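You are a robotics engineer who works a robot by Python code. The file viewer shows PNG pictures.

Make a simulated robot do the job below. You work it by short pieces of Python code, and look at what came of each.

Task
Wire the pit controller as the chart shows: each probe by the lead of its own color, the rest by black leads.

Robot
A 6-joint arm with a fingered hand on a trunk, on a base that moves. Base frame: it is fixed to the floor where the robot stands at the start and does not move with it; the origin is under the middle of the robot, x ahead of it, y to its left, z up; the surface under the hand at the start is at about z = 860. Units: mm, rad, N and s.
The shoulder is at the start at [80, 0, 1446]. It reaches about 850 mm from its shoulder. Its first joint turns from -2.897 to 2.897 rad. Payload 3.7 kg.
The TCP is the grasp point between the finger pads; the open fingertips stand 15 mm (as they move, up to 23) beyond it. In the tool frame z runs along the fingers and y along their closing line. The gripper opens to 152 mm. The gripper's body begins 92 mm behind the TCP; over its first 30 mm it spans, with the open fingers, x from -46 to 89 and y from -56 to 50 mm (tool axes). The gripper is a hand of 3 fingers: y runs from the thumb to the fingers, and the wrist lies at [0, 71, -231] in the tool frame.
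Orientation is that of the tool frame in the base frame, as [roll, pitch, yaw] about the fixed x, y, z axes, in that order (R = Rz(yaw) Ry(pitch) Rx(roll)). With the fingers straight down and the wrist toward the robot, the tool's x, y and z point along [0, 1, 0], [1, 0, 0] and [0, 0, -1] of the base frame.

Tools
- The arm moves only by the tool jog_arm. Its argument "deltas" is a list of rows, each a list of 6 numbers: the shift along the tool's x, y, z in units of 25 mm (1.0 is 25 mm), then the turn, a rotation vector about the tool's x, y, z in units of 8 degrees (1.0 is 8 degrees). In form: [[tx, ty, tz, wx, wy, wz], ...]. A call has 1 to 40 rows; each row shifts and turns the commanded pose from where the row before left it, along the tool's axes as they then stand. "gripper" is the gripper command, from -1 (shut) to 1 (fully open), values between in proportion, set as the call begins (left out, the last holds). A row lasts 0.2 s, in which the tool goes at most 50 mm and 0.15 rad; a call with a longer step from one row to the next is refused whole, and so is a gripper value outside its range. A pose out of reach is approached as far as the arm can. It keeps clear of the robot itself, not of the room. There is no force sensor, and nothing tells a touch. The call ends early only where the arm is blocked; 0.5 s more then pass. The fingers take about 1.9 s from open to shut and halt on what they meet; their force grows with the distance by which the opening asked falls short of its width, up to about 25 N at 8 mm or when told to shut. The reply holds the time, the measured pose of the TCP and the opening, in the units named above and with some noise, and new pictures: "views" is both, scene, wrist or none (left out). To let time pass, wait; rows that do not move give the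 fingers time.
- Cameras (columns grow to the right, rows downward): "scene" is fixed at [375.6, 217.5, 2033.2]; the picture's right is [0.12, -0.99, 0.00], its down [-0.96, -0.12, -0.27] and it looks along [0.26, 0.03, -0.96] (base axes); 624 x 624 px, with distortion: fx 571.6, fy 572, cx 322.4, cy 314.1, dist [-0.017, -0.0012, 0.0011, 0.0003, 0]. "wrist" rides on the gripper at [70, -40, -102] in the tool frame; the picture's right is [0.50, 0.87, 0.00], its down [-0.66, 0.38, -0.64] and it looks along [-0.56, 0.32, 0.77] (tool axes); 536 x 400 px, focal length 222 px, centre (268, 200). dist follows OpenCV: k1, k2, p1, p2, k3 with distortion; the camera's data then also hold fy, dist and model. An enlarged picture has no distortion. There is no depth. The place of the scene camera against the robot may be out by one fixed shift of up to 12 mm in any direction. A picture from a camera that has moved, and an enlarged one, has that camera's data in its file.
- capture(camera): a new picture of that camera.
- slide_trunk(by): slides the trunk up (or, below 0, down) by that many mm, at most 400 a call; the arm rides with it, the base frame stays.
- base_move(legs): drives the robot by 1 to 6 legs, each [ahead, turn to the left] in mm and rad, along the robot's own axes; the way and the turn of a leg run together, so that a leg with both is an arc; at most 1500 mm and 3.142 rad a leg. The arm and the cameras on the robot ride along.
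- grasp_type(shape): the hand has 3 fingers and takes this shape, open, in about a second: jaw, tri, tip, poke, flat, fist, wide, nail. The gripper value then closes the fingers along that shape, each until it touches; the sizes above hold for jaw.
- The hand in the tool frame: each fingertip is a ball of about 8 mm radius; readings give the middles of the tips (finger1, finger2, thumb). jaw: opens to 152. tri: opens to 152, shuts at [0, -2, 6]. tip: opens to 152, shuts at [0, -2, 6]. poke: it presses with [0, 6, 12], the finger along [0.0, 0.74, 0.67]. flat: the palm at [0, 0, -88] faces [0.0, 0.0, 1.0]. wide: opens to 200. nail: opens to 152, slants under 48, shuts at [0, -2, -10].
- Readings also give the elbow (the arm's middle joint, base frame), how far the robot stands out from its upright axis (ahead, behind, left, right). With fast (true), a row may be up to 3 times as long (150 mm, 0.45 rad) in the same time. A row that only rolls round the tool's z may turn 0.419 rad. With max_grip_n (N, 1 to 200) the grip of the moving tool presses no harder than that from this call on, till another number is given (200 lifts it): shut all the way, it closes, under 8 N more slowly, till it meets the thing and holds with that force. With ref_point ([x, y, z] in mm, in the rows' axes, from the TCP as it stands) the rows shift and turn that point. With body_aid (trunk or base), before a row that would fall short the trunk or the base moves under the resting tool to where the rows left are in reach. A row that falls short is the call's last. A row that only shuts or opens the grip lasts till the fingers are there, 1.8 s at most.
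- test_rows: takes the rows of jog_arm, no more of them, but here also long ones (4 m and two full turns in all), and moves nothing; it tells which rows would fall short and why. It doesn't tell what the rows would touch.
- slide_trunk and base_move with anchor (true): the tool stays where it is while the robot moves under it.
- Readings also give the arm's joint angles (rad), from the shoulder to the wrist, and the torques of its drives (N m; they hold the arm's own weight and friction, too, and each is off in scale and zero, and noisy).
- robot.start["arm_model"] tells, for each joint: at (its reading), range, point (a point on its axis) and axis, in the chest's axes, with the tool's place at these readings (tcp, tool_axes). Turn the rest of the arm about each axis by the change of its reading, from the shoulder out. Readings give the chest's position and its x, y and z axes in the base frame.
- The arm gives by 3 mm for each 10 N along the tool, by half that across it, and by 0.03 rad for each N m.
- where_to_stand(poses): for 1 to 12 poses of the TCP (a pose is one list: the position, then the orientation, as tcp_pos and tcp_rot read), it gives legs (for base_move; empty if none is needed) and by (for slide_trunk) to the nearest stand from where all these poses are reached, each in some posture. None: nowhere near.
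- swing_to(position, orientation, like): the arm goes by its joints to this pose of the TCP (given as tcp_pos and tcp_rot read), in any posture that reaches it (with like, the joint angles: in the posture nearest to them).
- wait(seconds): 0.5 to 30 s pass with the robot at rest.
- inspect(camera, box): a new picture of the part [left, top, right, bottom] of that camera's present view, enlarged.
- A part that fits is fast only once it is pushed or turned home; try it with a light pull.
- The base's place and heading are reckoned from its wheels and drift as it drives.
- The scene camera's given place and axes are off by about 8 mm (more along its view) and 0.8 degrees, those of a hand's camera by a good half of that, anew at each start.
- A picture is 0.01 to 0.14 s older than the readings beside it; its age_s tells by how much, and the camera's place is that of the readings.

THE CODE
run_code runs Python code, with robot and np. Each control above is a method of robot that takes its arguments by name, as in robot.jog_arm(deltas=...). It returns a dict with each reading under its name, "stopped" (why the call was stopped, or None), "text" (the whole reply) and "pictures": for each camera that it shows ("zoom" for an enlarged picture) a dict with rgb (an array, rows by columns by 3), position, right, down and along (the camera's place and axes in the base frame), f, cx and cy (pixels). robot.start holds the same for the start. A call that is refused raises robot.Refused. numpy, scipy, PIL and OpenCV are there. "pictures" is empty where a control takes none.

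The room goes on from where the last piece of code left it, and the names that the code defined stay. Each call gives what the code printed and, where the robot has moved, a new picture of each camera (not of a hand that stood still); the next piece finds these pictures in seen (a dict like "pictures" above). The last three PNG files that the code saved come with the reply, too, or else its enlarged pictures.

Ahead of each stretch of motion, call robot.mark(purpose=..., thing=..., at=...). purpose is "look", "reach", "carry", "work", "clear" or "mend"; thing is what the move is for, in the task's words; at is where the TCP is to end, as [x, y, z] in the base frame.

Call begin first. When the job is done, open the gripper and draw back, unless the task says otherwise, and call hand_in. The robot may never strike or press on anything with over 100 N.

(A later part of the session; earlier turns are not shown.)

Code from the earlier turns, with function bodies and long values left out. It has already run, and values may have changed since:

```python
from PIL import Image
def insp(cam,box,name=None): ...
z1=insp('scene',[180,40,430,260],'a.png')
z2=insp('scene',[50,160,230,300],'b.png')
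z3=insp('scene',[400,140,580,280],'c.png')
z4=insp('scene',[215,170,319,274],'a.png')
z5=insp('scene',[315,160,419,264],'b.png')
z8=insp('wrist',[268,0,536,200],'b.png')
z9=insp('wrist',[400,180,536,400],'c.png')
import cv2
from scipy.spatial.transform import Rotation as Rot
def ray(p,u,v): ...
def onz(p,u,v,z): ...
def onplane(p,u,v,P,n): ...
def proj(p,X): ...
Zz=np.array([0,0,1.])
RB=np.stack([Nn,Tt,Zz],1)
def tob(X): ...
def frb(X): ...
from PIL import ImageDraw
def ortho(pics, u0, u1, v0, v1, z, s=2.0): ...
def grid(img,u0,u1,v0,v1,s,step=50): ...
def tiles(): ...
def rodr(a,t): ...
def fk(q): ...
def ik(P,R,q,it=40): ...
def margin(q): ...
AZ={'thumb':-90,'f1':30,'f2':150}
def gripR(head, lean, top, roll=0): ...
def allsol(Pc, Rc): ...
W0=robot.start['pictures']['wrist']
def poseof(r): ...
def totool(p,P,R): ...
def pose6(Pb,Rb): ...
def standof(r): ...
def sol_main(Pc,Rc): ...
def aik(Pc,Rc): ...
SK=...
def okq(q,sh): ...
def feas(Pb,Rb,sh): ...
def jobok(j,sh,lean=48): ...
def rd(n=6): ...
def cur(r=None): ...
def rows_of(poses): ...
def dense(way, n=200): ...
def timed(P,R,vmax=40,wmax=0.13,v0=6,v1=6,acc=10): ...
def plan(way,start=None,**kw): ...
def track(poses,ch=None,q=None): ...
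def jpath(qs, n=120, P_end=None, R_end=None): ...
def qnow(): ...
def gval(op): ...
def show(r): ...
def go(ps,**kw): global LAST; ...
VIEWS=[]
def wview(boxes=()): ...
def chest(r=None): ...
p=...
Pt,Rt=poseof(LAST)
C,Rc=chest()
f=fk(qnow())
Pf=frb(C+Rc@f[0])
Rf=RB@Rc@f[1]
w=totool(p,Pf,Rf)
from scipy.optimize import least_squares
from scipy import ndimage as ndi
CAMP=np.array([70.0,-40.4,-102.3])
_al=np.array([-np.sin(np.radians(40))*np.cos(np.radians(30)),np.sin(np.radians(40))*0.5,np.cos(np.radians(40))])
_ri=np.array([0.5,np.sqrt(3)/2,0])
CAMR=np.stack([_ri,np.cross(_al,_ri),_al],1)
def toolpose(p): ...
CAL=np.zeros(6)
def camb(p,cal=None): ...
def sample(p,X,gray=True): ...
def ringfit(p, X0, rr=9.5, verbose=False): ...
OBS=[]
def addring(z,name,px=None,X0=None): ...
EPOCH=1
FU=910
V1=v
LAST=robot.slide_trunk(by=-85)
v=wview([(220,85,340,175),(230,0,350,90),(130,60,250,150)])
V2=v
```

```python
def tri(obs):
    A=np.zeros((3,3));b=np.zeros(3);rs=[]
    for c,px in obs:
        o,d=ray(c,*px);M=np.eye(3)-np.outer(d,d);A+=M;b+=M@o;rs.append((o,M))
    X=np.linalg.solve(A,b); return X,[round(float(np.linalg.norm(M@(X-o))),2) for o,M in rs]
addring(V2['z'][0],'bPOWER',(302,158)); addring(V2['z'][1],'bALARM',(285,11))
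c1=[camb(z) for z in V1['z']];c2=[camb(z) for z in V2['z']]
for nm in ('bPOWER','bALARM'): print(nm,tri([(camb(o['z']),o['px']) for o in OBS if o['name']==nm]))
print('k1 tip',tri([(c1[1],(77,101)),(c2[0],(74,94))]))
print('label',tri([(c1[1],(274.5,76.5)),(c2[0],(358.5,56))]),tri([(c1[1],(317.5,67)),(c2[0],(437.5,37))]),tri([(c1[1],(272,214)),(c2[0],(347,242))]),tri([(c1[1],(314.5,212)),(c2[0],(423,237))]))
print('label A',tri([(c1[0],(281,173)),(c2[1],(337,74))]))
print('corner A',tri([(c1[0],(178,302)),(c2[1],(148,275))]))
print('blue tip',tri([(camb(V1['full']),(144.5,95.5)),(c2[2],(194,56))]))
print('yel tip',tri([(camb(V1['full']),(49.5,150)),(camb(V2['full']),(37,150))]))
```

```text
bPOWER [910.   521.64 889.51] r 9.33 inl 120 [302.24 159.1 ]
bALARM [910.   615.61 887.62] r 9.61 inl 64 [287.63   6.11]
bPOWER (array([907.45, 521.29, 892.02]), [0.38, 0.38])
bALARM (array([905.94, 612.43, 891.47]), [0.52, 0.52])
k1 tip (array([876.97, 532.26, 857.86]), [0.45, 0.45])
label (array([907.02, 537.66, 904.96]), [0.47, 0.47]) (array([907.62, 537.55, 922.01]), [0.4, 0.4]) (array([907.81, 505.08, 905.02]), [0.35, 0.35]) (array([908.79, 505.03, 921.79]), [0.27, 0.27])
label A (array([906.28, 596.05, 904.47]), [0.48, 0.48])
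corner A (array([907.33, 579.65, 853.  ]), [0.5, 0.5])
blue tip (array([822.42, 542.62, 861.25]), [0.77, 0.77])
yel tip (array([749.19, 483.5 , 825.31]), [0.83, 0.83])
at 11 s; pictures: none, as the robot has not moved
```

```python
def strip(z): return {k:v for k,v in z.items() if k!='rgb'}
def sceneb(p,s=np.zeros(6)):
    Rg=RB.T@Rot.from_matrix(np.stack([p['right'],p['down'],p['along']],1)).as_matrix()
    Rg=Rot.from_rotvec(s[3:]/1000).as_matrix()@Rg
    return dict(p,position=tob(p['position'])+s[:3],right=Rg[:,0],down=Rg[:,1],along=Rg[:,2])
SOB=[]
tipsA={'k1L':(344,226),'redL':(758,279),'blueL':(318,333),'k2L':(663,435),'yelL':(437,481),'whL':(243,603),'k3L':(532,674),'grL':(157,728),'orL':(1012,807),'k4L':(966,911)}
tipsB={'k1R':(401,221),'redR':(835,258),'blueR':(392,358),'k2R':(721,435),'yelR':(513,499),'whR':(317,604),'grR':(222,716),'k3R':(571,851),'orR':(1085,801),'k4R':(1025,911)}
SC=dict(strip(z1),f=1000.,cx=0.,cy=0.)
TIP0={}
for d,v1 in ((tipsA,700),(tipsB,120)):
    for k,(x,y) in d.items():
        TIP0[k]=np.array([1000-y/2,v1-x/2,867.]); SOB.append((k,proj(sceneb(SC),TIP0[k])))
for z,names in ((z4,['cALARM','cPOWER','c1','c2','c3']),(z5,['c4','c5','c6','cDAMPER','cFAN']),(z2,['bALARM','bPOWER','bred','byel','bgr']),(z3,['bblue','bor','bwh','bDAMPER','bFAN'])):
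    for k in names:
        X,rr,inl=ringfit(sceneb(z),[919.6,SK[k],897]); print(k,X,round(rr,2),inl); SOB.append((k,proj(sceneb(SC),X)))
B=VIEWS[0]
def ob(z,name,px,ep,sg): OBS.append(dict(z=strip(z),name=name,px=np.array(px,float),ep=ep,sg=sg))
ob(z8,'k3R',(212,263),0,2);ob(z9,'orR',(91,203),0,1.5);ob(z9,'k2R',(449,106),0,1.5);ob(z9,'redR',(472,174),0,1.5);ob(z9,'bFAN',(426,280),0,1)
ob(B['z'][0],'orL',(282,58),0,1.5);ob(B['z'][1],'c2',(301,64),0,1)
for k,px in dict(grR=(206,237),yelR=(350,343),blueR=(404,233),k1R=(451,203),bblue=(507,271),bor=(506,310),bwh=(505,346)).items(): ob(B['z'][2],k,px,0,1.5)
for k,px in dict(k4L=(138,121),redL=(324,46),cALARM=(360,75),cPOWER=(360,103),c1=(359,129),bgr=(360,25),redR=(336,322)).items(): ob(B['full'],k,px,0,1)
ob(V1['z'][1],'k1L',(77,101),1,1.5);ob(V2['z'][0],'k1L',(74,94),1,1.5);ob(V2['z'][2],'blueL',(194,56),1,1.5)
ob(V1['full'],'blueL',(144.5,95.5),1,1);ob(V1['full'],'yelL',(49.5,150),1,1);ob(V2['full'],'yelL',(37,150),1,1)
SKN=list(SK);TN=list(TIP0)
def bundle(obs,nep,verbose=True,pose_s=(0.4,1.0)):
    keys=sorted({tuple(np.round(o['z']['position'],1)) for o in obs}); vi=[keys.index(tuple(np.round(o['z']['position'],1))) for o in obs]
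    tps=[toolpose(o['z']) for o in obs]
    def un(x):
        i=0;out={}
        for k,n in (('s',6),('c',6),('e',3*nep),('face',4),('sk',20),('tp',40),('pv',6*len(keys))):
            out[k]=x[i:i+n];i+=n
        return out
    def pt(U,name):
        if name in SK:
            v=SK[name]+U['sk'][SKN.index(name)]; return np.array([919.6+U['face'][0]+U['face'][1]*(v-100)/1000,v,897+U['face'][2]])
        j=TN.index(name); return TIP0[name]+np.r_[U['tp'][2*j:2*j+2],U['face'][3]]
    def toep(U,X,ep):
        if ep==0: return X
        e=U['e'][3*ep-3:3*ep]; c=np.array([900,100,0.]); return rodr(Zz,e[2]/1000)@(X-c)+c+np.r_[e[:2],0]
    def res(x,split=False):
        U=un(x); sc=sceneb(SC,U['s'])
        r1=[(proj(sc,pt(U,k))-px)/(0.15 if k in SK else 0.5) for k,px in SOB]
        Rm=CAMR@Rot.from_rotvec(U['c'][3:]/1000).as_matrix(); pm=CAMP+U['c'][:3]
        r2=[]
        for o,(P,R),j in zip(obs,tps,vi):
            pv=U['pv'][6*j:6*j+6]; R=R+np.cross(pv[3:]/1000,R.T).T; D=(R@Rm).T@(toep(U,pt(U,o['name']),o['ep'])-P-pv[:3]-R@pm)
            r2.append((np.array([o['z']['cx'],o['z']['cy']])+o['z']['f']*D[:2]/D[2]-o['px'])/o.get('sg',0.5))
        pr=np.r_[U['s'][:3]/10,U['s'][3:]/10,U['c'][:3]/3,U['c'][3:]/6,U['e']/30,(U['pv'].reshape(-1,6)/np.repeat(pose_s,3)).ravel()]
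        if split: return r1,r2
        return np.r_[np.ravel(r1),np.ravel(r2),pr]
    s=least_squares(res,np.zeros(76+3*nep+6*len(keys)),loss='soft_l1',f_scale=2)
    U=un(s.x); sd=un(np.sqrt(np.diag(np.linalg.inv(s.jac.T@s.jac))))
    if verbose:
        for k in ('s','c','e','face'): print(k,U[k],'+-',sd[k])
        print('pv',U['pv'].reshape(-1,6))
        r1,r2=res(s.x,True); print('scene rms',np.sqrt(np.mean(np.square(r1))))
        print([(o['name'],np.round(r,1).tolist()) for o,r in zip(obs,r2) if np.abs(r).max()>1.5])
    return U,(lambda name,ep:toep(U,pt(U,name),ep)),(lambda X,ep:toep(U,X,ep))
U,PT,TOEP=bundle(OBS,1)
for k in ('bALARM','bPOWER','bred','cALARM','c5','bFAN','k1L','blueL'): print(k,PT(k,0),PT(k,1))
```

```text
cALARM [919.6  270.1  896.94] 9.23 115
cPOWER [919.6  232.3  897.02] 9.31 115
c1 [919.6  194.59 897.14] 9.3 112
c2 [919.6  156.79 897.2 ] 9.24 110
c3 [919.6  118.97 897.28] 9.31 114
c4 [919.6   81.12 897.14] 9.32 115
c5 [919.6   43.27 897.3 ] 9.25 116
c6 [919.6    5.43 897.35] 9.32 113
cDAMPER [919.6  -32.31 897.49] 9.32 113
cFAN [919.6  -70.15 897.58] 9.25 109
bALARM [919.6  610.51 895.75] 9.27 103
bPOWER [919.6  518.6  895.92] 9.31 101
bred [919.6  431.82 896.08] 9.26 102
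byel [919.6  390.95 896.39] 9.25 103
bgr [919.6  350.1  896.27] 9.26 91
bblue [ 919.6  -150.48  897.62] 9.22 95
bor [ 919.6  -191.37  897.7 ] 9.25 99
bwh [ 919.6  -232.24  897.87] 9.26 92
bDAMPER [ 919.6  -319.15  898.12] 9.23 92
bFAN [ 919.6  -411.14  898.25] 9.24 86
s [  4.83  -3.99 -20.09   5.59  -0.82  16.85] +- [6.35 5.09 3.97 4.22 5.55 3.45]
c [-0.23 -0.59 -2.05 -4.09  5.5   4.83] +- [2.32 2.46 2.21 2.49 2.2  3.05]
e [-3.77 -4.63  1.96] +- [2.18 2.12 2.52]
face [ -0.88 -15.44  -3.47  -8.26] +- [3.1  4.05 2.5  2.73]
pv [[-0.1   0.11  0.16  0.02 -0.31 -0.11]
 [ 0.1  -0.1  -0.    0.25  0.08 -0.28]
 [ 0.06 -0.27 -0.27 -0.15 -0.04 -0.39]
 [-0.06  0.27  0.12 -0.27 -0.    0.39]]
scene rms 0.2776630049041918
[('cPOWER', [0.0, -5.1]), ('c1', [0.9, -9.9]), ('redR', [0.5, 2.6])]
bALARM [910.77 614.97 893.53] [905.99 610.37 893.53]
bPOWER [912.17 524.13 893.53] [907.58 519.52 893.53]
bred [913.5  438.41 893.53] [909.07 433.81 893.53]
cALARM [915.96 278.93 893.53] [911.84 274.33 893.53]
c5 [919.41  55.27 893.53] [915.73  50.68 893.53]
bFAN [ 926.32 -391.81  893.53] [ 923.51 -396.38  893.53]
k1L [882.09 535.37 858.74] [877.48 530.71 858.74]
blueL [828.64 547.14 858.74] [823.99 542.38 858.74]
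at 11 s; pictures: none, as the robot has not moved
```

```python
OBS=[o for o in OBS if not(o['ep']==0 and o['name'] in('cPOWER','c1'))]
U,PT,TOEP=bundle(OBS,1,verbose=False)
A_,B_=PT('bALARM',1),PT('bFAN',1); dy=np.arctan2(B_[0]-A_[0],A_[1]-B_[1]); print('yaw',dy)
Rd=rodr(Zz,dy)
newS={k:Rd.T@PT(k,1) for k in SK}; newT={k:Rd.T@PT(k,0) for k in TIP0}
RB=RB@Rd; Nn,Tt=RB[:,0],RB[:,1]
U,PT,TOEP=bundle(OBS,1)
CAL=U['c'].copy()
SP={k:PT(k,1) for k in SK}; print(SP)
TP={k:PT(k,1) for k in TIP0}; print(TP)
ZP=TP['k1L'][2]
c=camb(V2['z'][2])
for nm,px in [('tip',(194,56)),('front l',(153,140)),('front r',(237,150)),('rear l',(153,316)),('rear r',(237,324)),('pin l',(183,125)),('pin r',(205,125)),('rel end',(199,392))]: print(nm,onz(c,*px,ZP))
c=camb(V2['z'][0])
for nm,px in [('tip',(74,94)),('front l',(42,142)),('front r',(107,146)),('pin l',(60,130)),('pin r',(88,130))]: print(nm,onz(c,*px,ZP))
```

```text
yaw 0.01747409404710023
s [  4.45  -3.28 -19.48   4.86  -0.92  17.15] +- [6.33 5.08 3.96 4.2  5.54 3.44]
c [-0.34 -0.63 -1.93 -4.39  5.34  4.7 ] +- [2.32 2.46 2.2  2.49 2.2  3.05]
e [-3.9  -4.98  1.41] +- [2.17 2.11 2.52]
face [ 0.86  1.41 -3.71 -8.49] +- [3.11 4.04 2.5  2.72]
pv [[-0.1   0.11  0.13 -0.01 -0.27 -0.12]
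 [ 0.09 -0.1  -0.    0.25  0.07 -0.26]
 [ 0.07 -0.26 -0.24 -0.14 -0.04 -0.38]
 [-0.07  0.26  0.13 -0.25  0.    0.38]]
scene rms 0.273971657823387
[('redR', [0.6, 2.5])]
{'bALARM': array([916.56, 594.38, 893.29]), 'bPOWER': array([916.56, 503.52, 893.29]), 'bred': array([916.56, 417.76, 893.29]), 'byel': array([916.56, 377.44, 893.29]), 'bgr': array([916.56, 337.1 , 893.29]), 'cALARM': array([916.56, 258.18, 893.29]), 'cPOWER': array([916.56, 220.85, 893.29]), 'c1': array([916.56, 183.62, 893.29]), 'c2': array([916.56, 146.29, 893.29]), 'c3': array([916.56, 109.  , 893.29]), 'c4': array([916.56,  71.67, 893.29]), 'c5': array([916.56,  34.33, 893.29]), 'c6': array([916.56,  -2.98, 893.29]), 'cDAMPER': array([916.56, -40.2 , 893.29]), 'cFAN': array([916.56, -77.5 , 893.29]), 'bblue': array([ 916.56, -156.62,  893.29]), 'bor': array([ 916.56, -196.91,  893.29]), 'bwh': array([ 916.56, -237.18,  893.29]), 'bDAMPER': array([ 916.56, -322.79,  893.29]), 'bFAN': array([ 916.56, -413.31,  893.29])}
{'k1L': array([886.64, 515.22, 858.51]), 'redL': array([860.37, 309.25, 858.51]), 'blueL': array([833.36, 527.83, 858.51]), 'k2L': array([783.03, 356.44, 858.51]), 'yelL': array([760.04, 468.6 , 858.51]), 'whL': array([699.72, 565.  , 858.51]), 'k3L': array([664.48, 421.33, 858.51]), 'grL': array([637.66, 607.68, 858.51]), 'orL': array([599.09, 183.39, 858.51]), 'k4L': array([546.66, 205.65, 858.51]), 'k1R': array([888.77, -88.33, 858.51]), 'redR': array([ 870.54, -302.67,  858.51]), 'blueR': array([821.03, -84.09, 858.51]), 'k2R': array([ 782.53, -246.64,  858.51]), 'yelR': array([ 751.07, -144.02,  858.51]), 'whR': array([699.16, -47.03, 858.51]), 'grR': array([643.5 ,  -0.14, 858.51]), 'k3R': array([ 576.56, -172.42,  858.51]), 'orR': array([ 601.92, -426.53,  858.51]), 'k4R': array([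 547.36, -396.86,  858.51])}
tip [833.42 527.54 858.51]
front l [826.79 513.31 858.51]
front r [840.07 514.78 858.51]
rear l [825.99 486.2  858.51]
rear r [839.57 486.56 858.51]
pin l [831.45 516.66 858.51]
pin r [834.92 517.48 858.51]
rel end [832.98 474.65 858.51]
tip [886.62 514.93 858.51]
front l [879.55 504.7  858.51]
front r [894.74 506.39 858.51]
pin l [883.56 507.62 858.51]
pin r [890.07 508.72 858.51]
at 11 s; pictures: none, as the robot has not moved
```

```python
DIM={'col':dict(rb=6.4,Lb=29.5,rp=1.75,Lp=12.0),'blk':dict(rb=6.4,Lb=29.5,rp=2.75,Lp=8.0)}
def kind(name): return 'blk' if name[0]=='k' else 'col'
def projN(p,X):
    D=X-p['position']; zz=D@p['along']
    return np.stack([p['cx']+p['f']*(D@p['right'])/zz,p['cy']+p['f']*(D@p['down'])/zz],-1)
def outline(c,F,d,D,parts='spfrt'):
    # 3-D outline points and outward directions of a plug: front-face centre F, axis d
    w=c['position']-F; wp=w-(w@d)*d; L=np.linalg.norm(wp); a=wp/L; b=np.cross(d,a)
    P=[];N=[];W=[]
    def side(r,ss,wt):
        ca=r/L; sa=np.sqrt(1-ca*ca)
        for sg in (1,-1):
            n=ca*a+sg*sa*b
            for s in ss: P.append(F+s*d+r*n);N.append(n);W.append(wt)
    if 's' in parts: side(D['rb'],np.linspace(-D['Lb']+1.5,-1.5,22),1)
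    if 'p' in parts: side(D['rp'],np.linspace(4.5 if w@d<0 else 1.5,D['Lp']-2.5,7) if D['Lp']>9 else np.linspace(4.0,D['Lp']-2.0,5),1)
    rr=D['rb']-0.3
    if 'f' in parts:
        sgn=1 if w@d<0 else -1
        for t in np.r_[np.linspace(-1.2,-0.55,6),np.linspace(0.55,1.2,6)]:
            n=sgn*np.cos(t)*a+np.sin(t)*b; P.append(F+rr*n-0.1*d);N.append(d+0.25*np.sin(t)*b);W.append(1)
    if 'r' in parts:
        sgn=-1 if w@d<-D['Lb'] else 1
        for t in np.r_[np.linspace(-1.25,-0.85,4),np.linspace(0.85,1.25,4)]:
            n=sgn*np.cos(t)*a+np.sin(t)*b; P.append(F+rr*n-(D['Lb']-0.1)*d);N.append(-d+0.25*np.sin(t)*b);W.append(1)
    if 't' in parts:
        for t in (-0.25,0,0.25): P.append(F+D['Lp']*d+t*b);N.append(d);W.append(1)
    return np.array(P),np.array(N),np.array(W,float)
def tealmask(rgb):
    h=cv2.cvtColor(rgb,cv2.COLOR_RGB2HSV)
    m=(h[...,0]>=74)&(h[...,0]<=96)&(h[...,1]>60)&(h[...,2]>12)
    m=ndi.binary_opening(m,iterations=2)
    return ndi.binary_dilation(m,iterations=4)
def dirof(yaw,pitch=0):
    y,p=np.radians(yaw),np.radians(pitch); return np.array([np.cos(y)*np.cos(p),np.sin(y)*np.cos(p),np.sin(p)])
def plugfit(c,model,x0,sig,parts='spfrt',widths=(3,2,1.2,0.7,0.5),mask=True):
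    # model(x)->(F,d,D); Gaussian prior x0,sig
    im=cv2.GaussianBlur(np.sqrt(c['rgb'].astype(np.float32)/255),(0,0),0.8); M=tealmask(c['rgb']) if mask else np.zeros(im.shape[:2],bool)
    x=np.array(x0,float); x0=x.copy(); sig=np.array(sig,float); H,Wd=M.shape
    for wmm in widths:
        F,d,D=model(x); P,N,W=outline(c,F,d,D,parts); q=projN(c,P); n=projN(c,P+0.1*N)-q; n/=np.linalg.norm(n,axis=1)[:,None]
        ppm=c['f']/((F-c['position'])@c['along']); ts=np.linspace(-wmm*ppm,wmm*ppm,61)
        S=q[:,None,:]+ts[None,:,None]*n[:,None,:]
        V=cv2.remap(im,(S[...,0]-.5).astype(np.float32),(S[...,1]-.5).astype(np.float32),cv2.INTER_LINEAR,borderMode=cv2.BORDER_REPLICATE)
        G=np.linalg.norm(np.gradient(V,ts,axis=1),axis=2)*np.exp(-0.5*(ts/(wmm*ppm))**2)
        k=G.argmax(1); E=S[np.arange(len(k)),k]
        ok=(k>0)&(k<60)&(E[:,0]>2)&(E[:,0]<Wd-2)&(E[:,1]>2)&(E[:,1]<H-2)&(G.max(1)>0.008)
        ok&=~M[np.clip(E[:,1].astype(int),0,H-1),np.clip(E[:,0].astype(int),0,Wd-1)]
        def res(x):
            F,d,D=model(x); q=projN(c,outline(c,F,d,D,parts)[0]); r=((q-E)*n).sum(1)[ok]/ppm/0.2
            fs=max(1,wmm*1.5); r=np.sign(r)*fs*np.sqrt(np.log1p((r/fs)**2))
            return np.r_[r,(x-x0)/sig]
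        s=least_squares(res,x,x_scale=sig); x=s.x
    r=s.fun[:ok.sum()]
    return x,dict(n=int(ok.sum()),inl=int((np.abs(r)<1).sum()),sd=np.sqrt(np.diag(np.linalg.inv(s.jac.T@s.jac))),E=E[ok])
def overlay(c,F,d,D,name,extra=(),scale=2,info=None):
    im=Image.fromarray(c['rgb']).resize((c['rgb'].shape[1]*scale,c['rgb'].shape[0]*scale),Image.BICUBIC); dr=ImageDraw.Draw(im)
    if F is not None:
        for q in projN(c,outline(c,F,d,D)[0])*scale: dr.ellipse([q[0]-1.5,q[1]-1.5,q[0]+1.5,q[1]+1.5],fill=(255,0,255))
    for X in extra:
        q=proj(c,X)*scale; dr.line([q[0]-7,q[1],q[0]+7,q[1]],fill=(0,255,0));dr.line([q[0],q[1]-7,q[0],q[1]+7],fill=(0,255,0))
    if name: im.save(name)
    return im
for z,nm,fn in ((V2['z'][2],'blueL','a.png'),(V1['z'][1],'k1L','b.png'),(V2['z'][0],'k1L','c.png')):
    c=camb(z); D0=DIM[kind(nm)]
    m=lambda x:(np.array([x[0],x[1],ZP]),dirof(x[2]),dict(rb=x[3],Lb=x[4],rp=x[5],Lp=x[6]))
    x,info=plugfit(c,m,[TP[nm][0],TP[nm][1]-D0['Lp'],89,D0['rb'],D0['Lb'],D0['rp'],D0['Lp']],[3,3,5,.5,2,.4,1.5],widths=(2,1.2,.7,.5))
    print(nm,x,info['n'],info['inl'],info['sd']); overlay(c,*m(x),fn)
```

```text
blueL [832.94 513.81  89.65   6.5   28.39   1.29  13.62] 81 81 [0.04 0.06 0.14 0.03 0.1  0.05 0.12]
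Traceback (most recent call last):
  File "code24", line 68, in <module>
    x,info=plugfit(c,m,[TP[nm][0],TP[nm][1]-D0['Lp'],89,D0['rb'],D0['Lb'],D0['rp'],D0['Lp']],[3,3,5,.5,2,.4,1.5],widths=(2,1.2,.7,.5))
           ~~~~~~~^^^^^^^^^^^^^^^^^^^^^^^^^^^^^^^^^^^^^^^^^^^^^^^^^^^^^^^^^^^^^^^^^^^^^^^^^^^^^^^^^^^^^^^^^^^^^^^^^^^^^^^^^^^^^^^^^^^^
  File "code24", line 54, in plugfit
    s=least_squares(res,x,x_scale=sig); x=s.x
  File "code24", line 51, in res
    F,d,D=model(x); q=projN(c,outline(c,F,d,D,parts)[0]); r=((q-E)*n).sum(1)[ok]/ppm/0.2
                                                              ~^~
ValueError: operands could not be broadcast together with shapes (81,2) (77,2)
at 11 s; pictures: a.png
```

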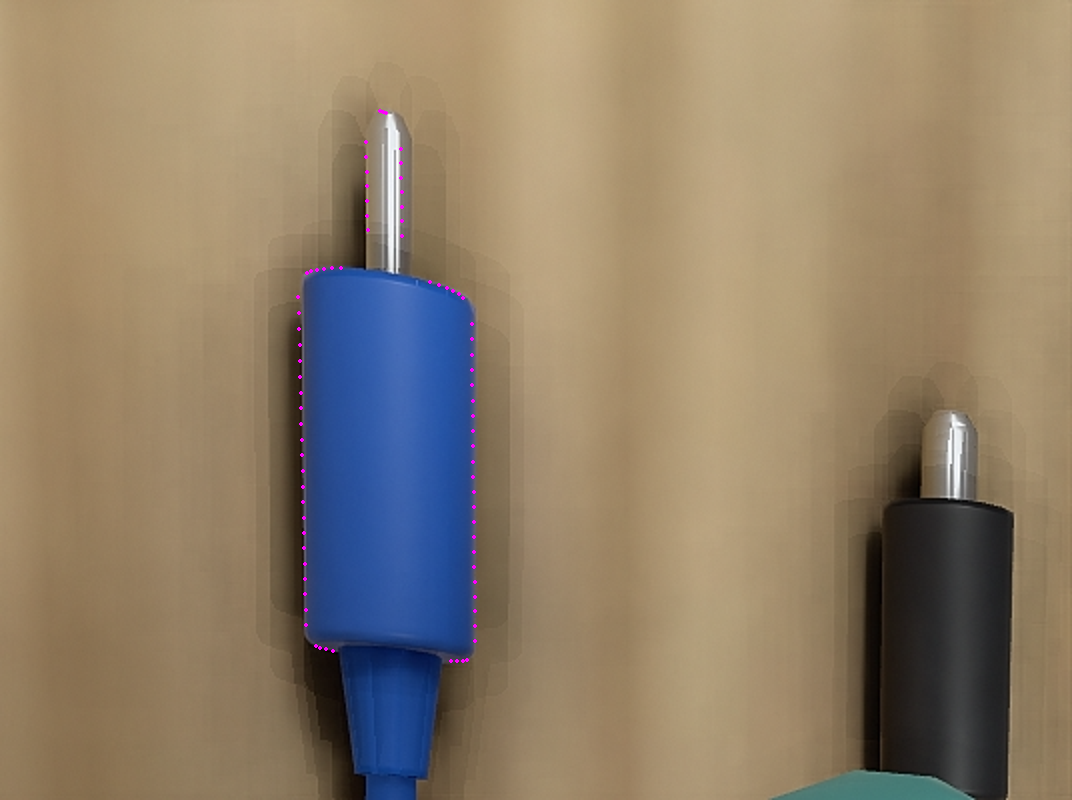

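```python
_old=outline
def outline(c,F,d,D,parts='spfrt'):
    w=c['position']-F; wp=w-(w@d)*d; L=np.linalg.norm(wp); a=wp/L; b=np.cross(d,a)
    P=[];N=[]
    def side(r,ss):
        ca=r/L; sa=np.sqrt(1-ca*ca)
        for sg in (1,-1):
            n=ca*a+sg*sa*b
            for s in ss: P.append(F+s*d+r*n);N.append(n)
    if 's' in parts: side(D['rb'],np.linspace(-D['Lb']+1.5,-1.5,22))
    if 'p' in parts: side(D['rp'],np.linspace(4.0,D['Lp']-2.8,4))
    rr=D['rb']-0.3
    if 'f' in parts:
        sgn=1 if w@d<0 else -1
        for t in np.r_[np.linspace(-1.2,-0.55,6),np.linspace(0.55,1.2,6)]:
            n=sgn*np.cos(t)*a+np.sin(t)*b; P.append(F+rr*n-0.1*d);N.append(d+0.25*np.sin(t)*b)
    if 'r' in parts:
        sgn=-1 if w@d<-D['Lb'] else 1
        for t in np.r_[np.linspace(-1.25,-0.85,4),np.linspace(0.85,1.25,4)]:
            n=sgn*np.cos(t)*a+np.sin(t)*b; P.append(F+rr*n-(D['Lb']-0.1)*d);N.append(-d+0.25*np.sin(t)*b)
    if 't' in parts:
        for t in (-0.25,0,0.25): P.append(F+D['Lp']*d+t*b);N.append(d)
    return np.array(P),np.array(N),None
DIM={'col':dict(rb=6.4,Lb=28.4,rp=1.75,Lp=13.6),'blk':dict(rb=6.4,Lb=28.4,rp=2.75,Lp=9.5)}
for z,nm,fn in ((V1['z'][1],'k1L','b.png'),(V2['z'][0],'k1L','c.png')):
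    c=camb(z); D0=DIM[kind(nm)]
    m=lambda x:(np.array([x[0],x[1],ZP]),dirof(x[2]),dict(rb=x[3],Lb=x[4],rp=x[5],Lp=x[6]))
    x,info=plugfit(c,m,[TP[nm][0],TP[nm][1]-D0['Lp'],89,D0['rb'],D0['Lb'],D0['rp'],D0['Lp']],[3,3,5,.5,2,.4,1.5],widths=(1.5,1.,.7,.5))
    print(nm,x,info['n'],info['inl'],info['sd']); overlay(c,*m(x),fn)
# finger tips through the calibrated camera
ims=[]
for z in VIEWS[0]['z']:
    c=camb(z); P,R=toolpose(z); im=overlay(c,None,None,None,None,extra=[P+R@np.array(t) for t in VIEWS[0]['r']['fingertips']],scale=1); dr=ImageDraw.Draw(im)
    for t in VIEWS[0]['r']['fingertips']:
        X=P+R@np.array(t); q=proj(c,X); rr=8*c['f']/((X-c['position'])@c['along']); dr.ellipse([q[0]-rr,q[1]-rr,q[0]+rr,q[1]+rr],outline=(255,255,0))
    ims.append(np.array(im))
Image.fromarray(np.hstack(ims)).save('a.png')
```

```text
k1L [886.63 506.04  90.59   6.56  28.19   2.33   9.25] 75 68 [0.07 0.06 0.24 0.03 0.11 0.11 0.13]
k1L [886.67 505.51  91.03   6.46  28.23   2.29   9.41] 69 69 [0.06 0.06 0.22 0.03 0.12 0.08 0.13]
at 11 s; pictures: b.png, c.png, a.png
```

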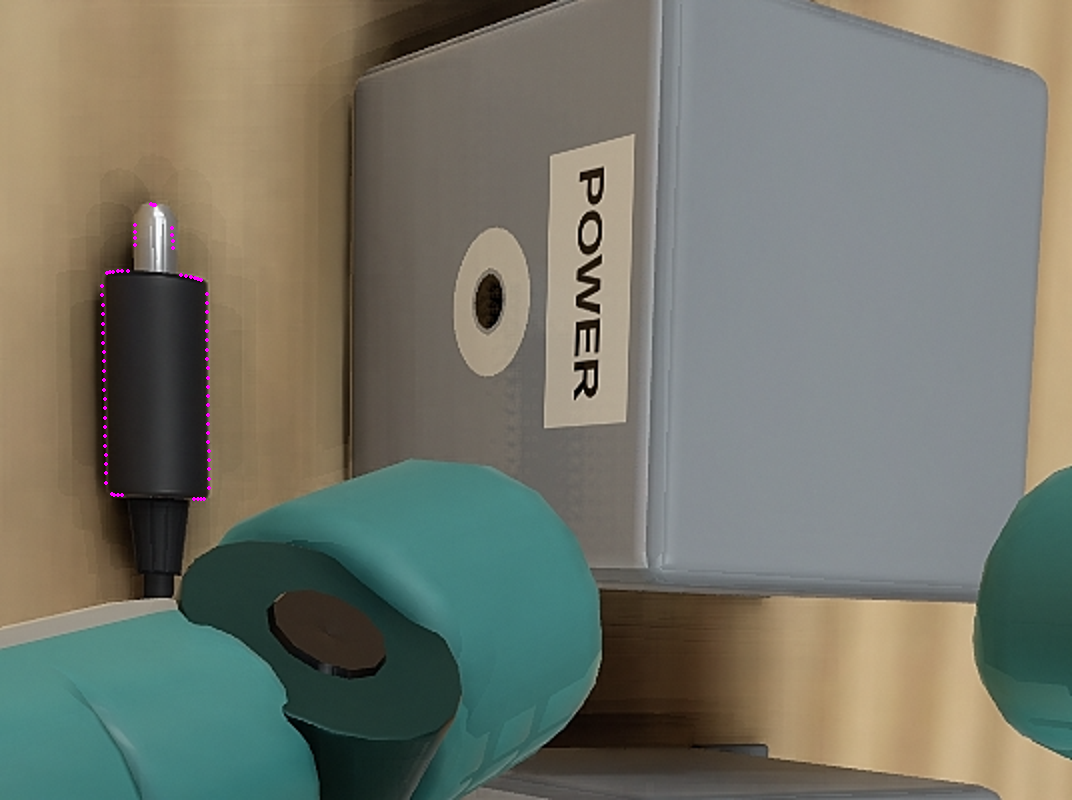

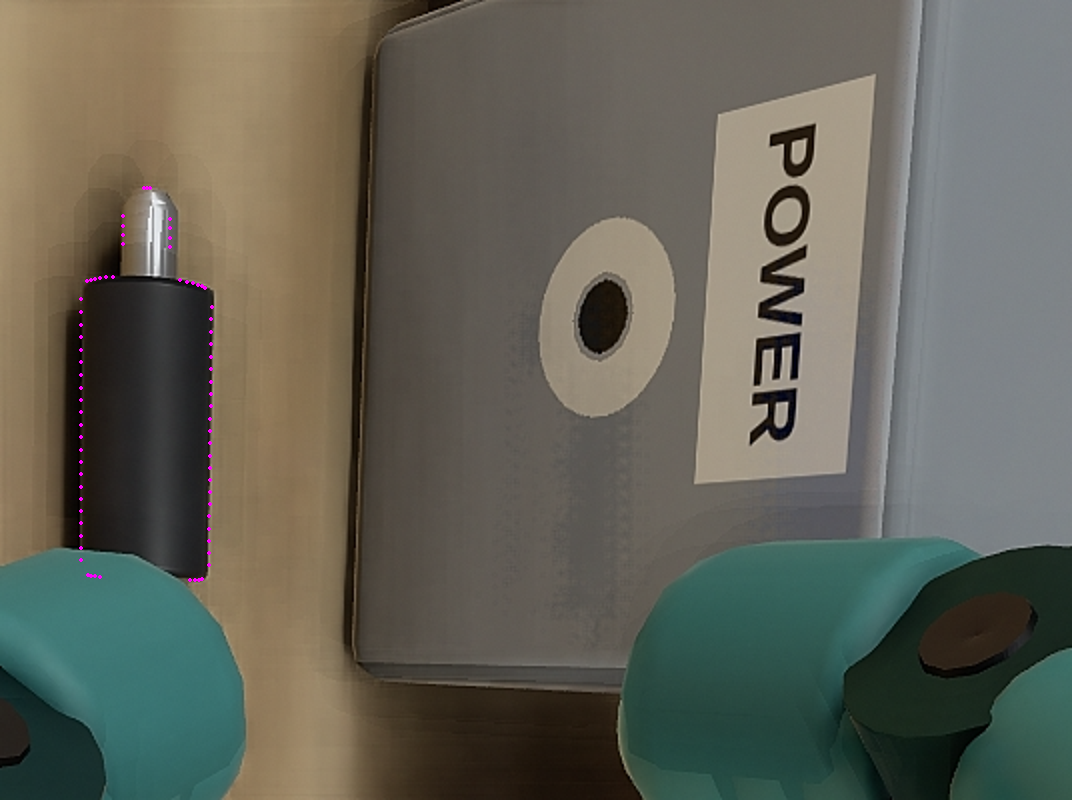

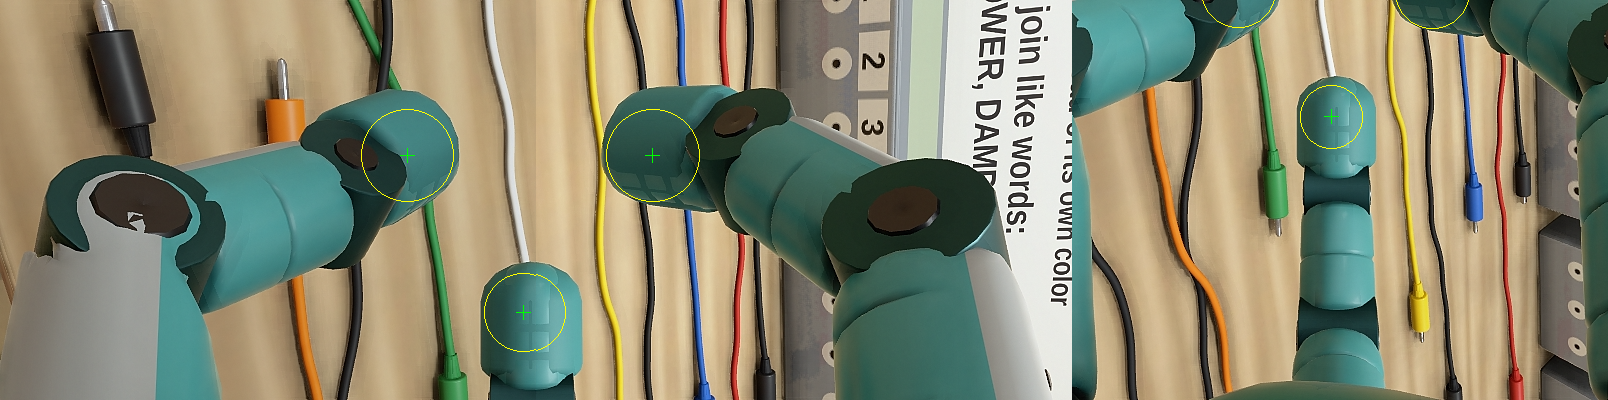

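```python
DIM={'col':dict(rb=6.45,Lb=28.2,rp=1.75,Lp=13.8),'blk':dict(rb=6.45,Lb=28.2,rp=2.75,Lp=9.45)}
def camtool(z):
    c=camb(z);P,R=toolpose(z); return totool(c,P,R)
for z,nm,px,az,w in [(B['z'][0],'th dist',(356,153),-90,8.7),(B['z'][0],'th kn',(140,203),-90,10.2),(B['z'][1],'f1 dist',(200,121),30,-8.7),(B['z'][1],'f1 kn',(367,209),30,-10.2),(W0,'th dist open',(111,122),-90,8.7),(W0,'th kn open',(98,176),-90,10.2),(W0,'f1 dist open',(423,122),30,-8.7),(W0,'f1 kn open',(438,177),30,-10.2)]:
    a=np.radians(az); er=np.array([np.cos(a),np.sin(a),0]); et=np.array([-np.sin(a),np.cos(a),0])
    X=onplane(camtool(z),*px,w*et,et); print(nm,round(X@er,1),round(X[2],1))
```

```text
th dist 33.7 -12.0
th kn 53.3 -40.0
f1 dist 39.5 -8.4
f1 kn 51.4 -40.3
th dist open 78.5 -14.7
th kn open 66.7 -46.8
f1 dist open 77.9 -14.9
f1 kn open 66.1 -47.6
at 11 s; pictures: none, as the robot has not moved
```

```python
FU=916.56; ZT=ZP-6.45
def finger(az,r):
    a=np.radians(az); er=np.array([np.cos(a),np.sin(a),0])
    dj=(r+np.interp(r,[8,24,84],[13,9.5,-6]),np.interp(r,[8,24,84],[-7,-12,-15])) if az==-90 else (r+np.interp(r,[8,24,84],[17,15,-6]),np.interp(r,[8,24,84],[-5,-8.4,-15]))
    kn=(np.interp(r,[8,24,84],[45,53,66.5]),np.interp(r,[8,24,84],[-33,-40,-47]))
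    pts=[(r,6,8.5),(*dj,10),(*kn,12),(34,-92,13)]
    out=[]
    for p,q,n in zip(pts[:-1],pts[1:],(3,4,5)):
        for t in np.linspace(0,1,n,endpoint=False):
            x=np.array(p)*(1-t)+np.array(q)*t; out.append([*(er*x[0]+[0,0,x[1]]),x[2]])
    return out
def handmodel(rs):
    S=[];L=[]
    for nm,r in zip(('f1','f2','thumb'),rs):
        f=finger(AZ[nm],r); S+=f; L+=[nm+str(i) for i in range(len(f))]
    for nm,s in [('f1b',[29,17,-98,17]),('f2b',[-29,17,-98,17]),('thb',[0,-34,-98,17]),('palm',[0,0,-122,38]),('neck',[0,15,-155,38]),('neck2',[0,42,-195,40]),('wrist',[0,71,-231,55]),('cam',[77,-44,-111,19]),('camarm',[50,-29,-120,12])]:
        S.append(s);L.append(nm)
    return np.array(S,float),L
BOXES=[(-103,284),(309,445),(470,536),(561,627),(-265,-129),(-356,-290),(-446,-380)]
def clear(P,R,rs=(17,17,17),plugged=()):
    S,L=handmodel(rs); X=P+S[:,:3]@R.T; r=S[:,3]
    out={'table':X[:,2]-r-ZT}
    out['box']=np.min([np.linalg.norm(np.maximum(0,np.maximum([FU,a,0]-X,X-[FU+66,b,ZT+82])),axis=1) for a,b in BOXES],0)-r
    out['probe']=np.min([np.linalg.norm(np.c_[X[:,0]-959,X[:,1]-SP[k][1],np.maximum(0,X[:,2]-1030)],axis=1) for k in ('bred','byel','bgr','bblue','bor','bwh')],0)-r-6
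    out['chart']=np.linalg.norm(np.c_[np.maximum(0,1003-X[:,0]),np.maximum(0,np.abs(X[:,1]-91)-215)],axis=1)-r
    if plugged: out['plugs']=np.min([np.linalg.norm(np.c_[np.maximum(0,FU-28-X[:,0]),X[:,1]-SP[k][1],X[:,2]-SP[k][2]],axis=1) for k in plugged],0)-r-6.5
    return {k:(round(float(v.min()),1),L[v.argmin()]) for k,v in out.items()}
def evec(top): a=np.radians(AZ[top]); return np.array([np.cos(a),np.sin(a),0])
def pinch(top,r): return np.array([0,0,6.])-0.5*r*evec(top)
def tcp_for(X,R,top,r): return np.array(X)-R@pinch(top,r)
for lean in (44,48,52):
  for head in (55,60,65,70):
    R=gripR(head,lean,'f1')
    for r in (22.5,17.5):
        P=tcp_for([886.7,486,ZT+8.5],R,'f1',r); print(lean,head,r,clear(P,R,(r,r,r)))
```

```text
44 55 22.5 {'table': (0.0, 'f20'), 'box': (2.9, 'f24'), 'probe': (41.9, 'wrist'), 'chart': (91.0, 'wrist')}
44 55 17.5 {'table': (0.0, 'f20'), 'box': (5.5, 'f25'), 'probe': (42.2, 'wrist'), 'chart': (91.6, 'wrist')}
44 60 22.5 {'table': (0.0, 'f20'), 'box': (-0.5, 'f25'), 'probe': (30.1, 'wrist'), 'chart': (78.4, 'wrist')}
44 60 17.5 {'table': (0.0, 'f20'), 'box': (1.3, 'f27'), 'probe': (30.2, 'wrist'), 'chart': (78.9, 'wrist')}
44 65 22.5 {'table': (0.0, 'f20'), 'box': (-5.3, 'f27'), 'probe': (18.5, 'wrist'), 'chart': (66.2, 'wrist')}
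44 65 17.5 {'table': (0.0, 'f20'), 'box': (-3.6, 'f27'), 'probe': (18.4, 'wrist'), 'chart': (66.5, 'wrist')}
44 70 22.5 {'table': (0.0, 'f20'), 'box': (-10.2, 'f27'), 'probe': (7.3, 'wrist'), 'chart': (54.4, 'wrist')}
44 70 17.5 {'table': (0.0, 'f20'), 'box': (-8.4, 'f27'), 'probe': (6.9, 'wrist'), 'chart': (54.4, 'wrist')}
48 55 22.5 {'table': (0.0, 'f20'), 'box': (3.1, 'f24'), 'probe': (42.6, 'f27'), 'chart': (96.3, 'wrist')}
48 55 17.5 {'table': (0.0, 'f20'), 'box': (6.0, 'f25'), 'probe': (44.2, 'f27'), 'chart': (97.0, 'wrist')}
48 60 22.5 {'table': (0.0, 'f20'), 'box': (-0.1, 'f25'), 'probe': (33.8, 'wrist'), 'chart': (82.5, 'wrist')}
48 60 17.5 {'table': (0.0, 'f20'), 'box': (2.0, 'f27'), 'probe': (34.3, 'wrist'), 'chart': (83.1, 'wrist')}
48 65 22.5 {'table': (0.0, 'f20'), 'box': (-4.7, 'f27'), 'probe': (20.8, 'wrist'), 'chart': (68.9, 'wrist')}
48 65 17.5 {'table': (0.0, 'f20'), 'box': (-3.1, 'f27'), 'probe': (21.1, 'wrist'), 'chart': (69.3, 'wrist')}
48 70 22.5 {'table': (0.0, 'f20'), 'box': (-9.7, 'f27'), 'probe': (7.9, 'wrist'), 'chart': (55.5, 'wrist')}
48 70 17.5 {'table': (0.0, 'f20'), 'box': (-8.0, 'f27'), 'probe': (8.0, 'wrist'), 'chart': (55.7, 'wrist')}
52 55 22.5 {'table': (0.0, 'f20'), 'box': (3.4, 'f24'), 'probe': (43.2, 'f27'), 'chart': (102.3, 'wrist')}
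52 55 17.5 {'table': (0.0, 'f20'), 'box': (6.1, 'f24'), 'probe': (44.7, 'f27'), 'chart': (103.1, 'wrist')}
52 60 22.5 {'table': (0.0, 'f20'), 'box': (0.3, 'f25'), 'probe': (38.0, 'f27'), 'chart': (87.6, 'wrist')}
52 60 17.5 {'table': (0.0, 'f20'), 'box': (2.5, 'f25'), 'probe': (39.6, 'f27'), 'chart': (88.2, 'wrist')}
52 65 22.5 {'table': (0.0, 'f20'), 'box': (-4.2, 'f27'), 'probe': (25.8, 'wrist'), 'chart': (72.8, 'wrist')}
52 65 17.5 {'table': (0.0, 'f20'), 'box': (-2.6, 'f27'), 'probe': (26.5, 'wrist'), 'chart': (73.3, 'wrist')}
52 70 22.5 {'table': (0.0, 'f20'), 'box': (-9.3, 'f27'), 'probe': (11.8, 'wrist'), 'chart': (58.0, 'wrist')}
52 70 17.5 {'table': (0.0, 'f20'), 'box': (-7.6, 'f27'), 'probe': (12.4, 'wrist'), 'chart': (58.4, 'wrist')}
at 11 s; pictures: none, as the robot has not moved
```

```python
def wcap(): return robot.capture(camera='wrist')['pictures']['wrist']
def cur(r=None): return toolpose(wcap())
def show(r):
    P,R=cur()
    print('t',r['clock'],'P',P,'open',r['opening'],'r',[round(float(np.hypot(*t[:2])),1) for t in r['fingertips']],'tz',[t[2] for t in r['fingertips']],'q',r['joint angles'],'stopped',r['stopped'])
def check(ps,rs=(22,22,22),plugged=(),test=True):
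    Q=track(ps); cl=[clear(P,R,rs,plugged) for P,R in ps]
    mn={k:min(c[k] for c in cl) for k in cl[0]}
    C,Rc=chest(); el=np.array([C+Rc@fk(q)[2][2] for q in Q if not np.isnan(q[0])])
    print('rows',len(ps)-1,'clear',mn,'margin',np.nanmin([margin(q) for q in Q],0),'max dq',round(float(np.nanmax(np.abs(np.diff(Q,axis=0)))),2),'nan',int(np.isnan(Q[:,0]).sum()),'elbow min z',round(el[:,2].min()),'qend',Q[-1])
    if test:
        t=robot.test_rows(deltas=rows_of(ps)[:40])['text'].split('\n')[0]; print(t); return 'fall short' not in t
def err(goal):
    P,R=cur(); print('err pos',P-goal[0],'rot mrad',Rot.from_matrix(R@goal[1].T).as_rotvec()*1000)
def zoomat(X,half=45):
    c=camb(wcap()); q=proj(c,X); w=half*4/3
    l=float(np.clip(q[0]-w,0,536-2*w)); t=float(np.clip(q[1]-half,0,400-2*half))
    return insp('wrist',[int(l),int(t),int(l)+int(2*w),int(t)+2*half])
def mk(purpose,thing,Pb): robot.mark(purpose=purpose,thing=thing,at=[float(x) for x in frb(Pb)])
R=gripR(58,48,'f1'); G=(tcp_for([886.3,486.5,ZT+8.5+20],R,'f1',18),R)
ps=plan([G],vmax=20)
if check(ps,(24,24,24)):
    mk('reach','left plug of the rearmost black lead',G[0]-[0,0,20]); go(ps); err(G)
    z=zoomat([886.7,495,ZP]); c=camb(z)
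    m=lambda x:(np.array([x[0],x[1],x[3]]),dirof(x[2]),DIM['blk'])
    x,info=plugfit(c,m,[886.7,505.6,91,ZP],[3,3,5,.05],widths=(2,1.,.7,.5)); print(x,info['n'],info['inl']); overlay(c,*m(x),'a.png')
    zs=zoomat(SP['bPOWER'],33); Image.fromarray(zs['rgb']).save('b.png')
```

```text
rows 5 clear {'table': (17.8, 'f20'), 'box': (1.7, 'f24'), 'probe': (40.4, 'f27'), 'chart': (89.1, 'wrist')} margin [2.52 1.5  0.96 2.13 0.22 2.45] max dq 0.14 nan 0 elbow min z 1052 qend [-0.34  0.56  1.08  0.72 -1.71  0.17]
every row is in reach
t 12.5 P [884.1  489.01 891.13] open 31.2 r [23.9, 23.1, 24.3] tz [6.9, 6.3, 6.4] q [-0.342, 0.553, 0.0, 1.084, 0.723, -1.705, 0.173] stopped None
err pos [-3.03  1.19 -0.13] rot mrad [-0.47  0.86  2.11]
[886.91 507.5   90.26 858.53] 54 48
at 12 s; pictures: scene, wrist, a.png, b.png
```

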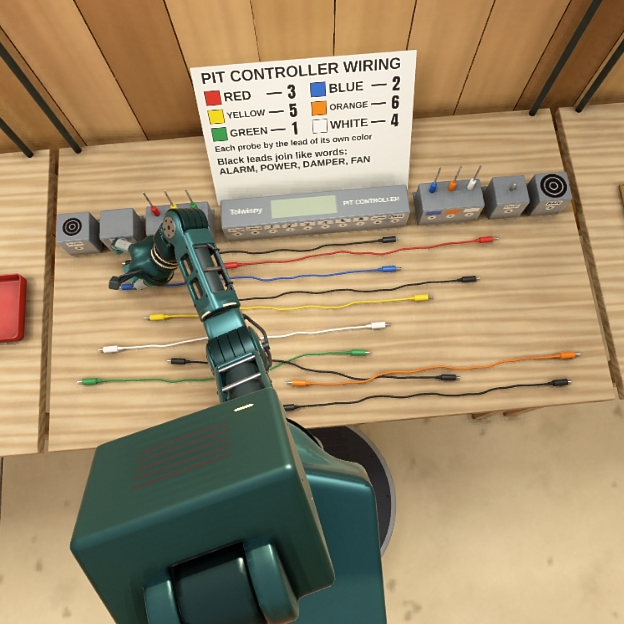

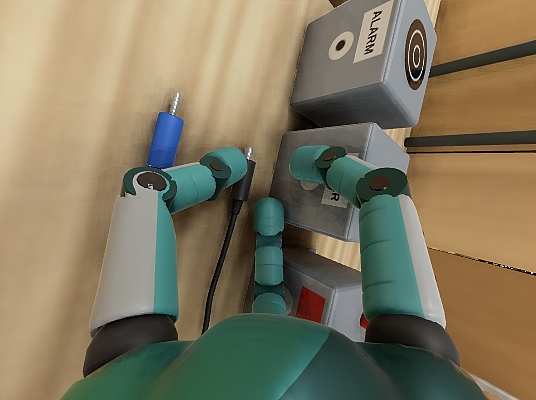

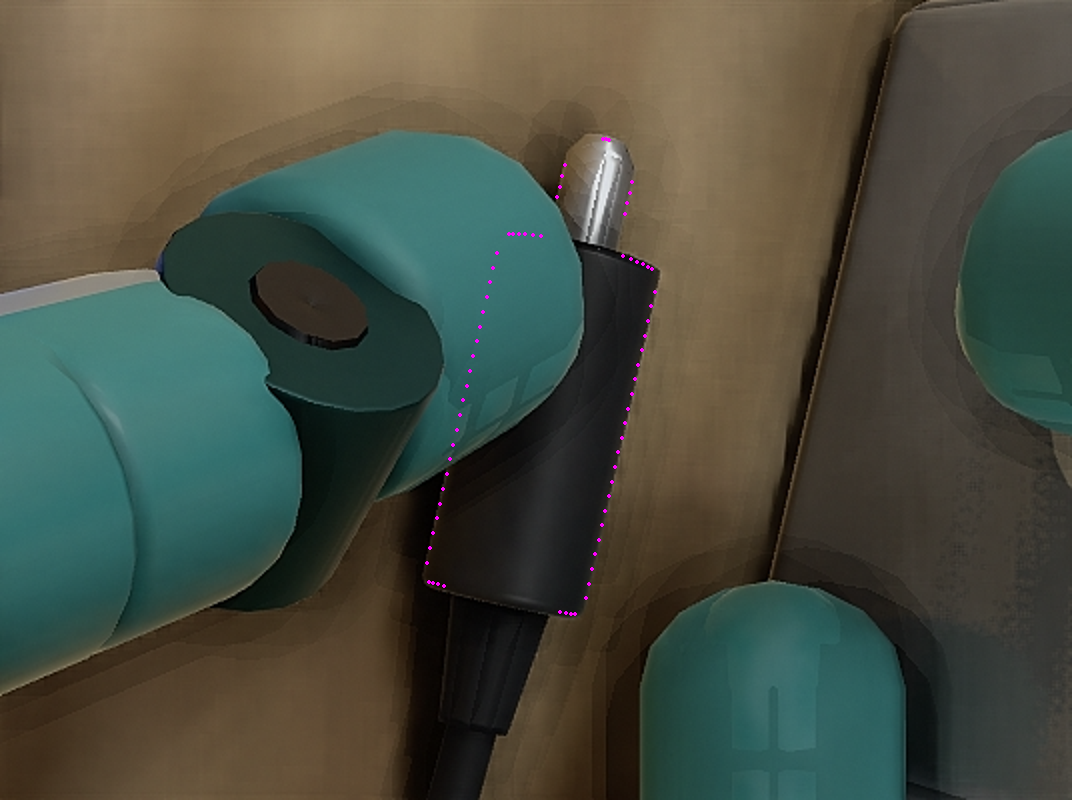

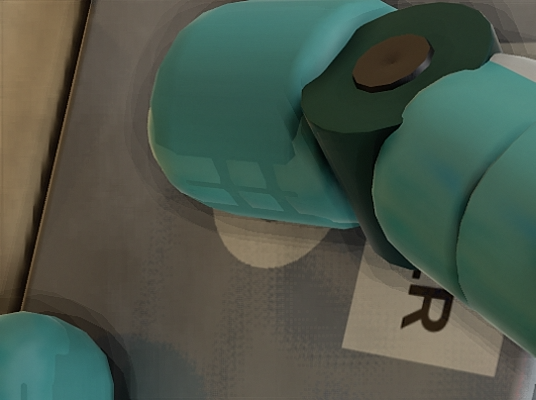

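```python
print(LAST['text'])
za=zoomat(SP['bALARM'],33); X=addring(za,'bALARM',X0=SP['bALARM']); print(X-SP['bALARM'])
zb=zoomat(TP['blueL']-[0,15,0],45); cb=camb(zb)
m=lambda x:(np.array([x[0],x[1],x[3]]),dirof(x[2]),DIM['col'])
x,info=plugfit(cb,m,[833,515,90,ZP],[3,3,5,.05],widths=(2,1.,.7,.5),parts='sfrt'); print(x,info['n'],info['inl']); overlay(cb,*m(x),'a.png')
insp('scene',[90,200,194,304],'b.png'); insp('wrist',[200,180,360,330],'c.png')
```

```text
clock: 12.5
tcp_pos: [749.8, 677.1, 890.2]
tcp_rot: [2.64, -0.697, 1.949]
opening: 31.2
shape: jaw
fingertips: [[20.9, 11.6, 6.9], [-20.3, 11.1, 6.3], [0.5, -24.3, 6.4]]
joint angles: [-0.342, 0.553, 0.0, 1.084, 0.723, -1.705, 0.173]
joint torques: [0.19, 15.69, -0.35, 5.61, 0.75, 0.66, -0.38]
elbow: [538.2, 379.8, 1088.5]
joints allow a turn about the tool's z of: [2.618, -3.142]
trunk travel left (down, up): [-722.0, 118.0]
robot x, y, heading: [276.7, 250.2, 0.208]
stands out: [581.0, 268.0, 350.0, 304.0]
chest position: [279.6, 253.2, 1361.3]
chest axes: [[0.9781, 0.2079, 0.0008], [-0.2079, 0.9781, 0.0], [-0.0008, -0.0002, 1.0]]
bALARM [916.56 597.1  893.68] r 9.24 inl 120 [277.08 181.2 ]
[0.   2.72 0.39]
[832.52 515.91  88.81 858.53] 63 59
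at 12 s; pictures: a.png, b.png, c.png
```

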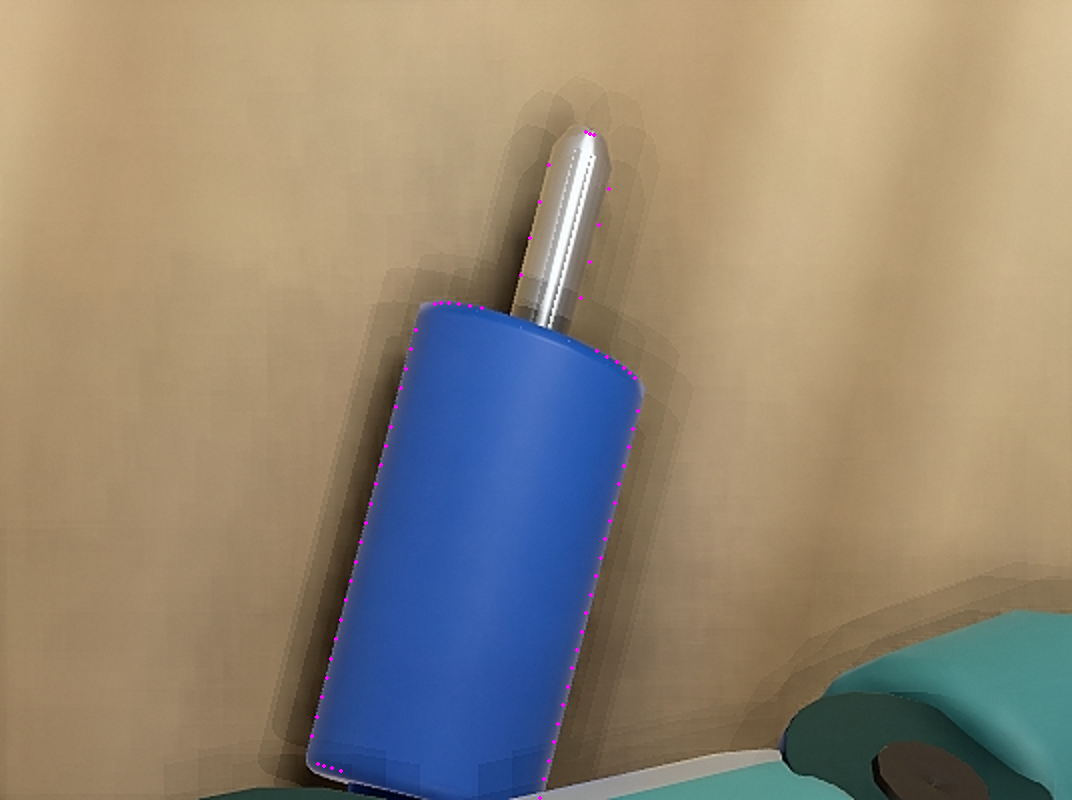

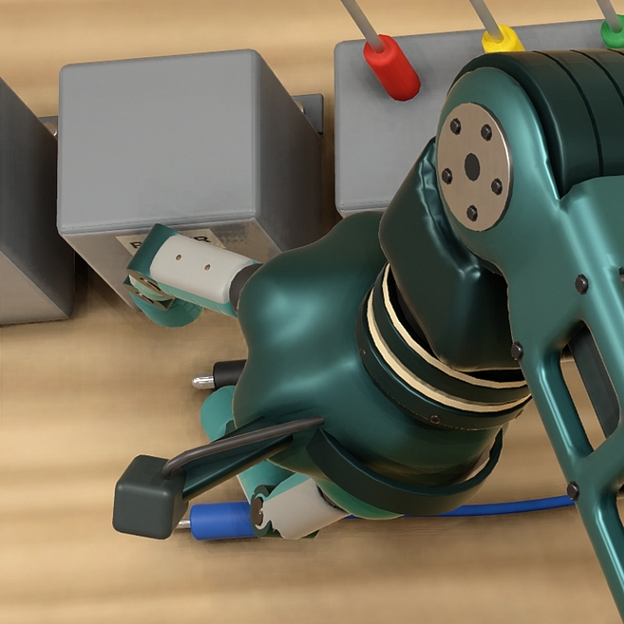

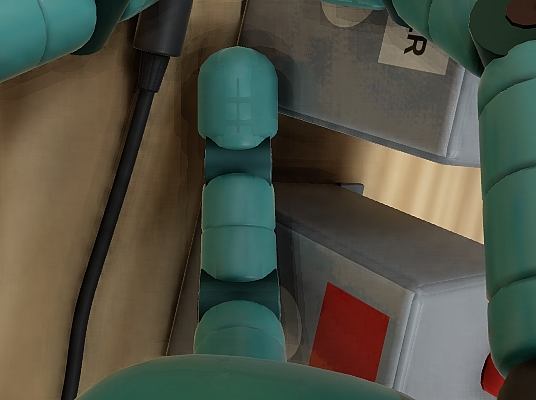

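```python
def zsame(zold):
    s=zold['f']/222.5; l=268-zold['cx']/s; t=200-zold['cy']/s
    return insp('wrist',[round(l),round(t),round(l+536/s),round(t+400/s)])
ims=[]
for zo in B['z']:
    zn=zsame(zo); print(zo['f'],zn['f'],zo['cx'],zn['cx'],zo['cy'],zn['cy'])
    e=cv2.Canny(cv2.cvtColor(zo['rgb'],cv2.COLOR_RGB2GRAY),40,90)>0
    e&=ndi.binary_dilation(tealmask(zo['rgb']),iterations=1)
    im=zn['rgb'].copy(); im[e]=(255,0,0); ims.append(im)
Image.fromarray(np.hstack(ims)).save('a.png')
```

```text
741.8 741.8 528.0 528.0 266.7 266.7
741.8 741.8 -5.3 -5.3 266.7 266.7
593.4 593.4 262.7 264.0 80.0 80.0
at 12 s; pictures: a.png
```

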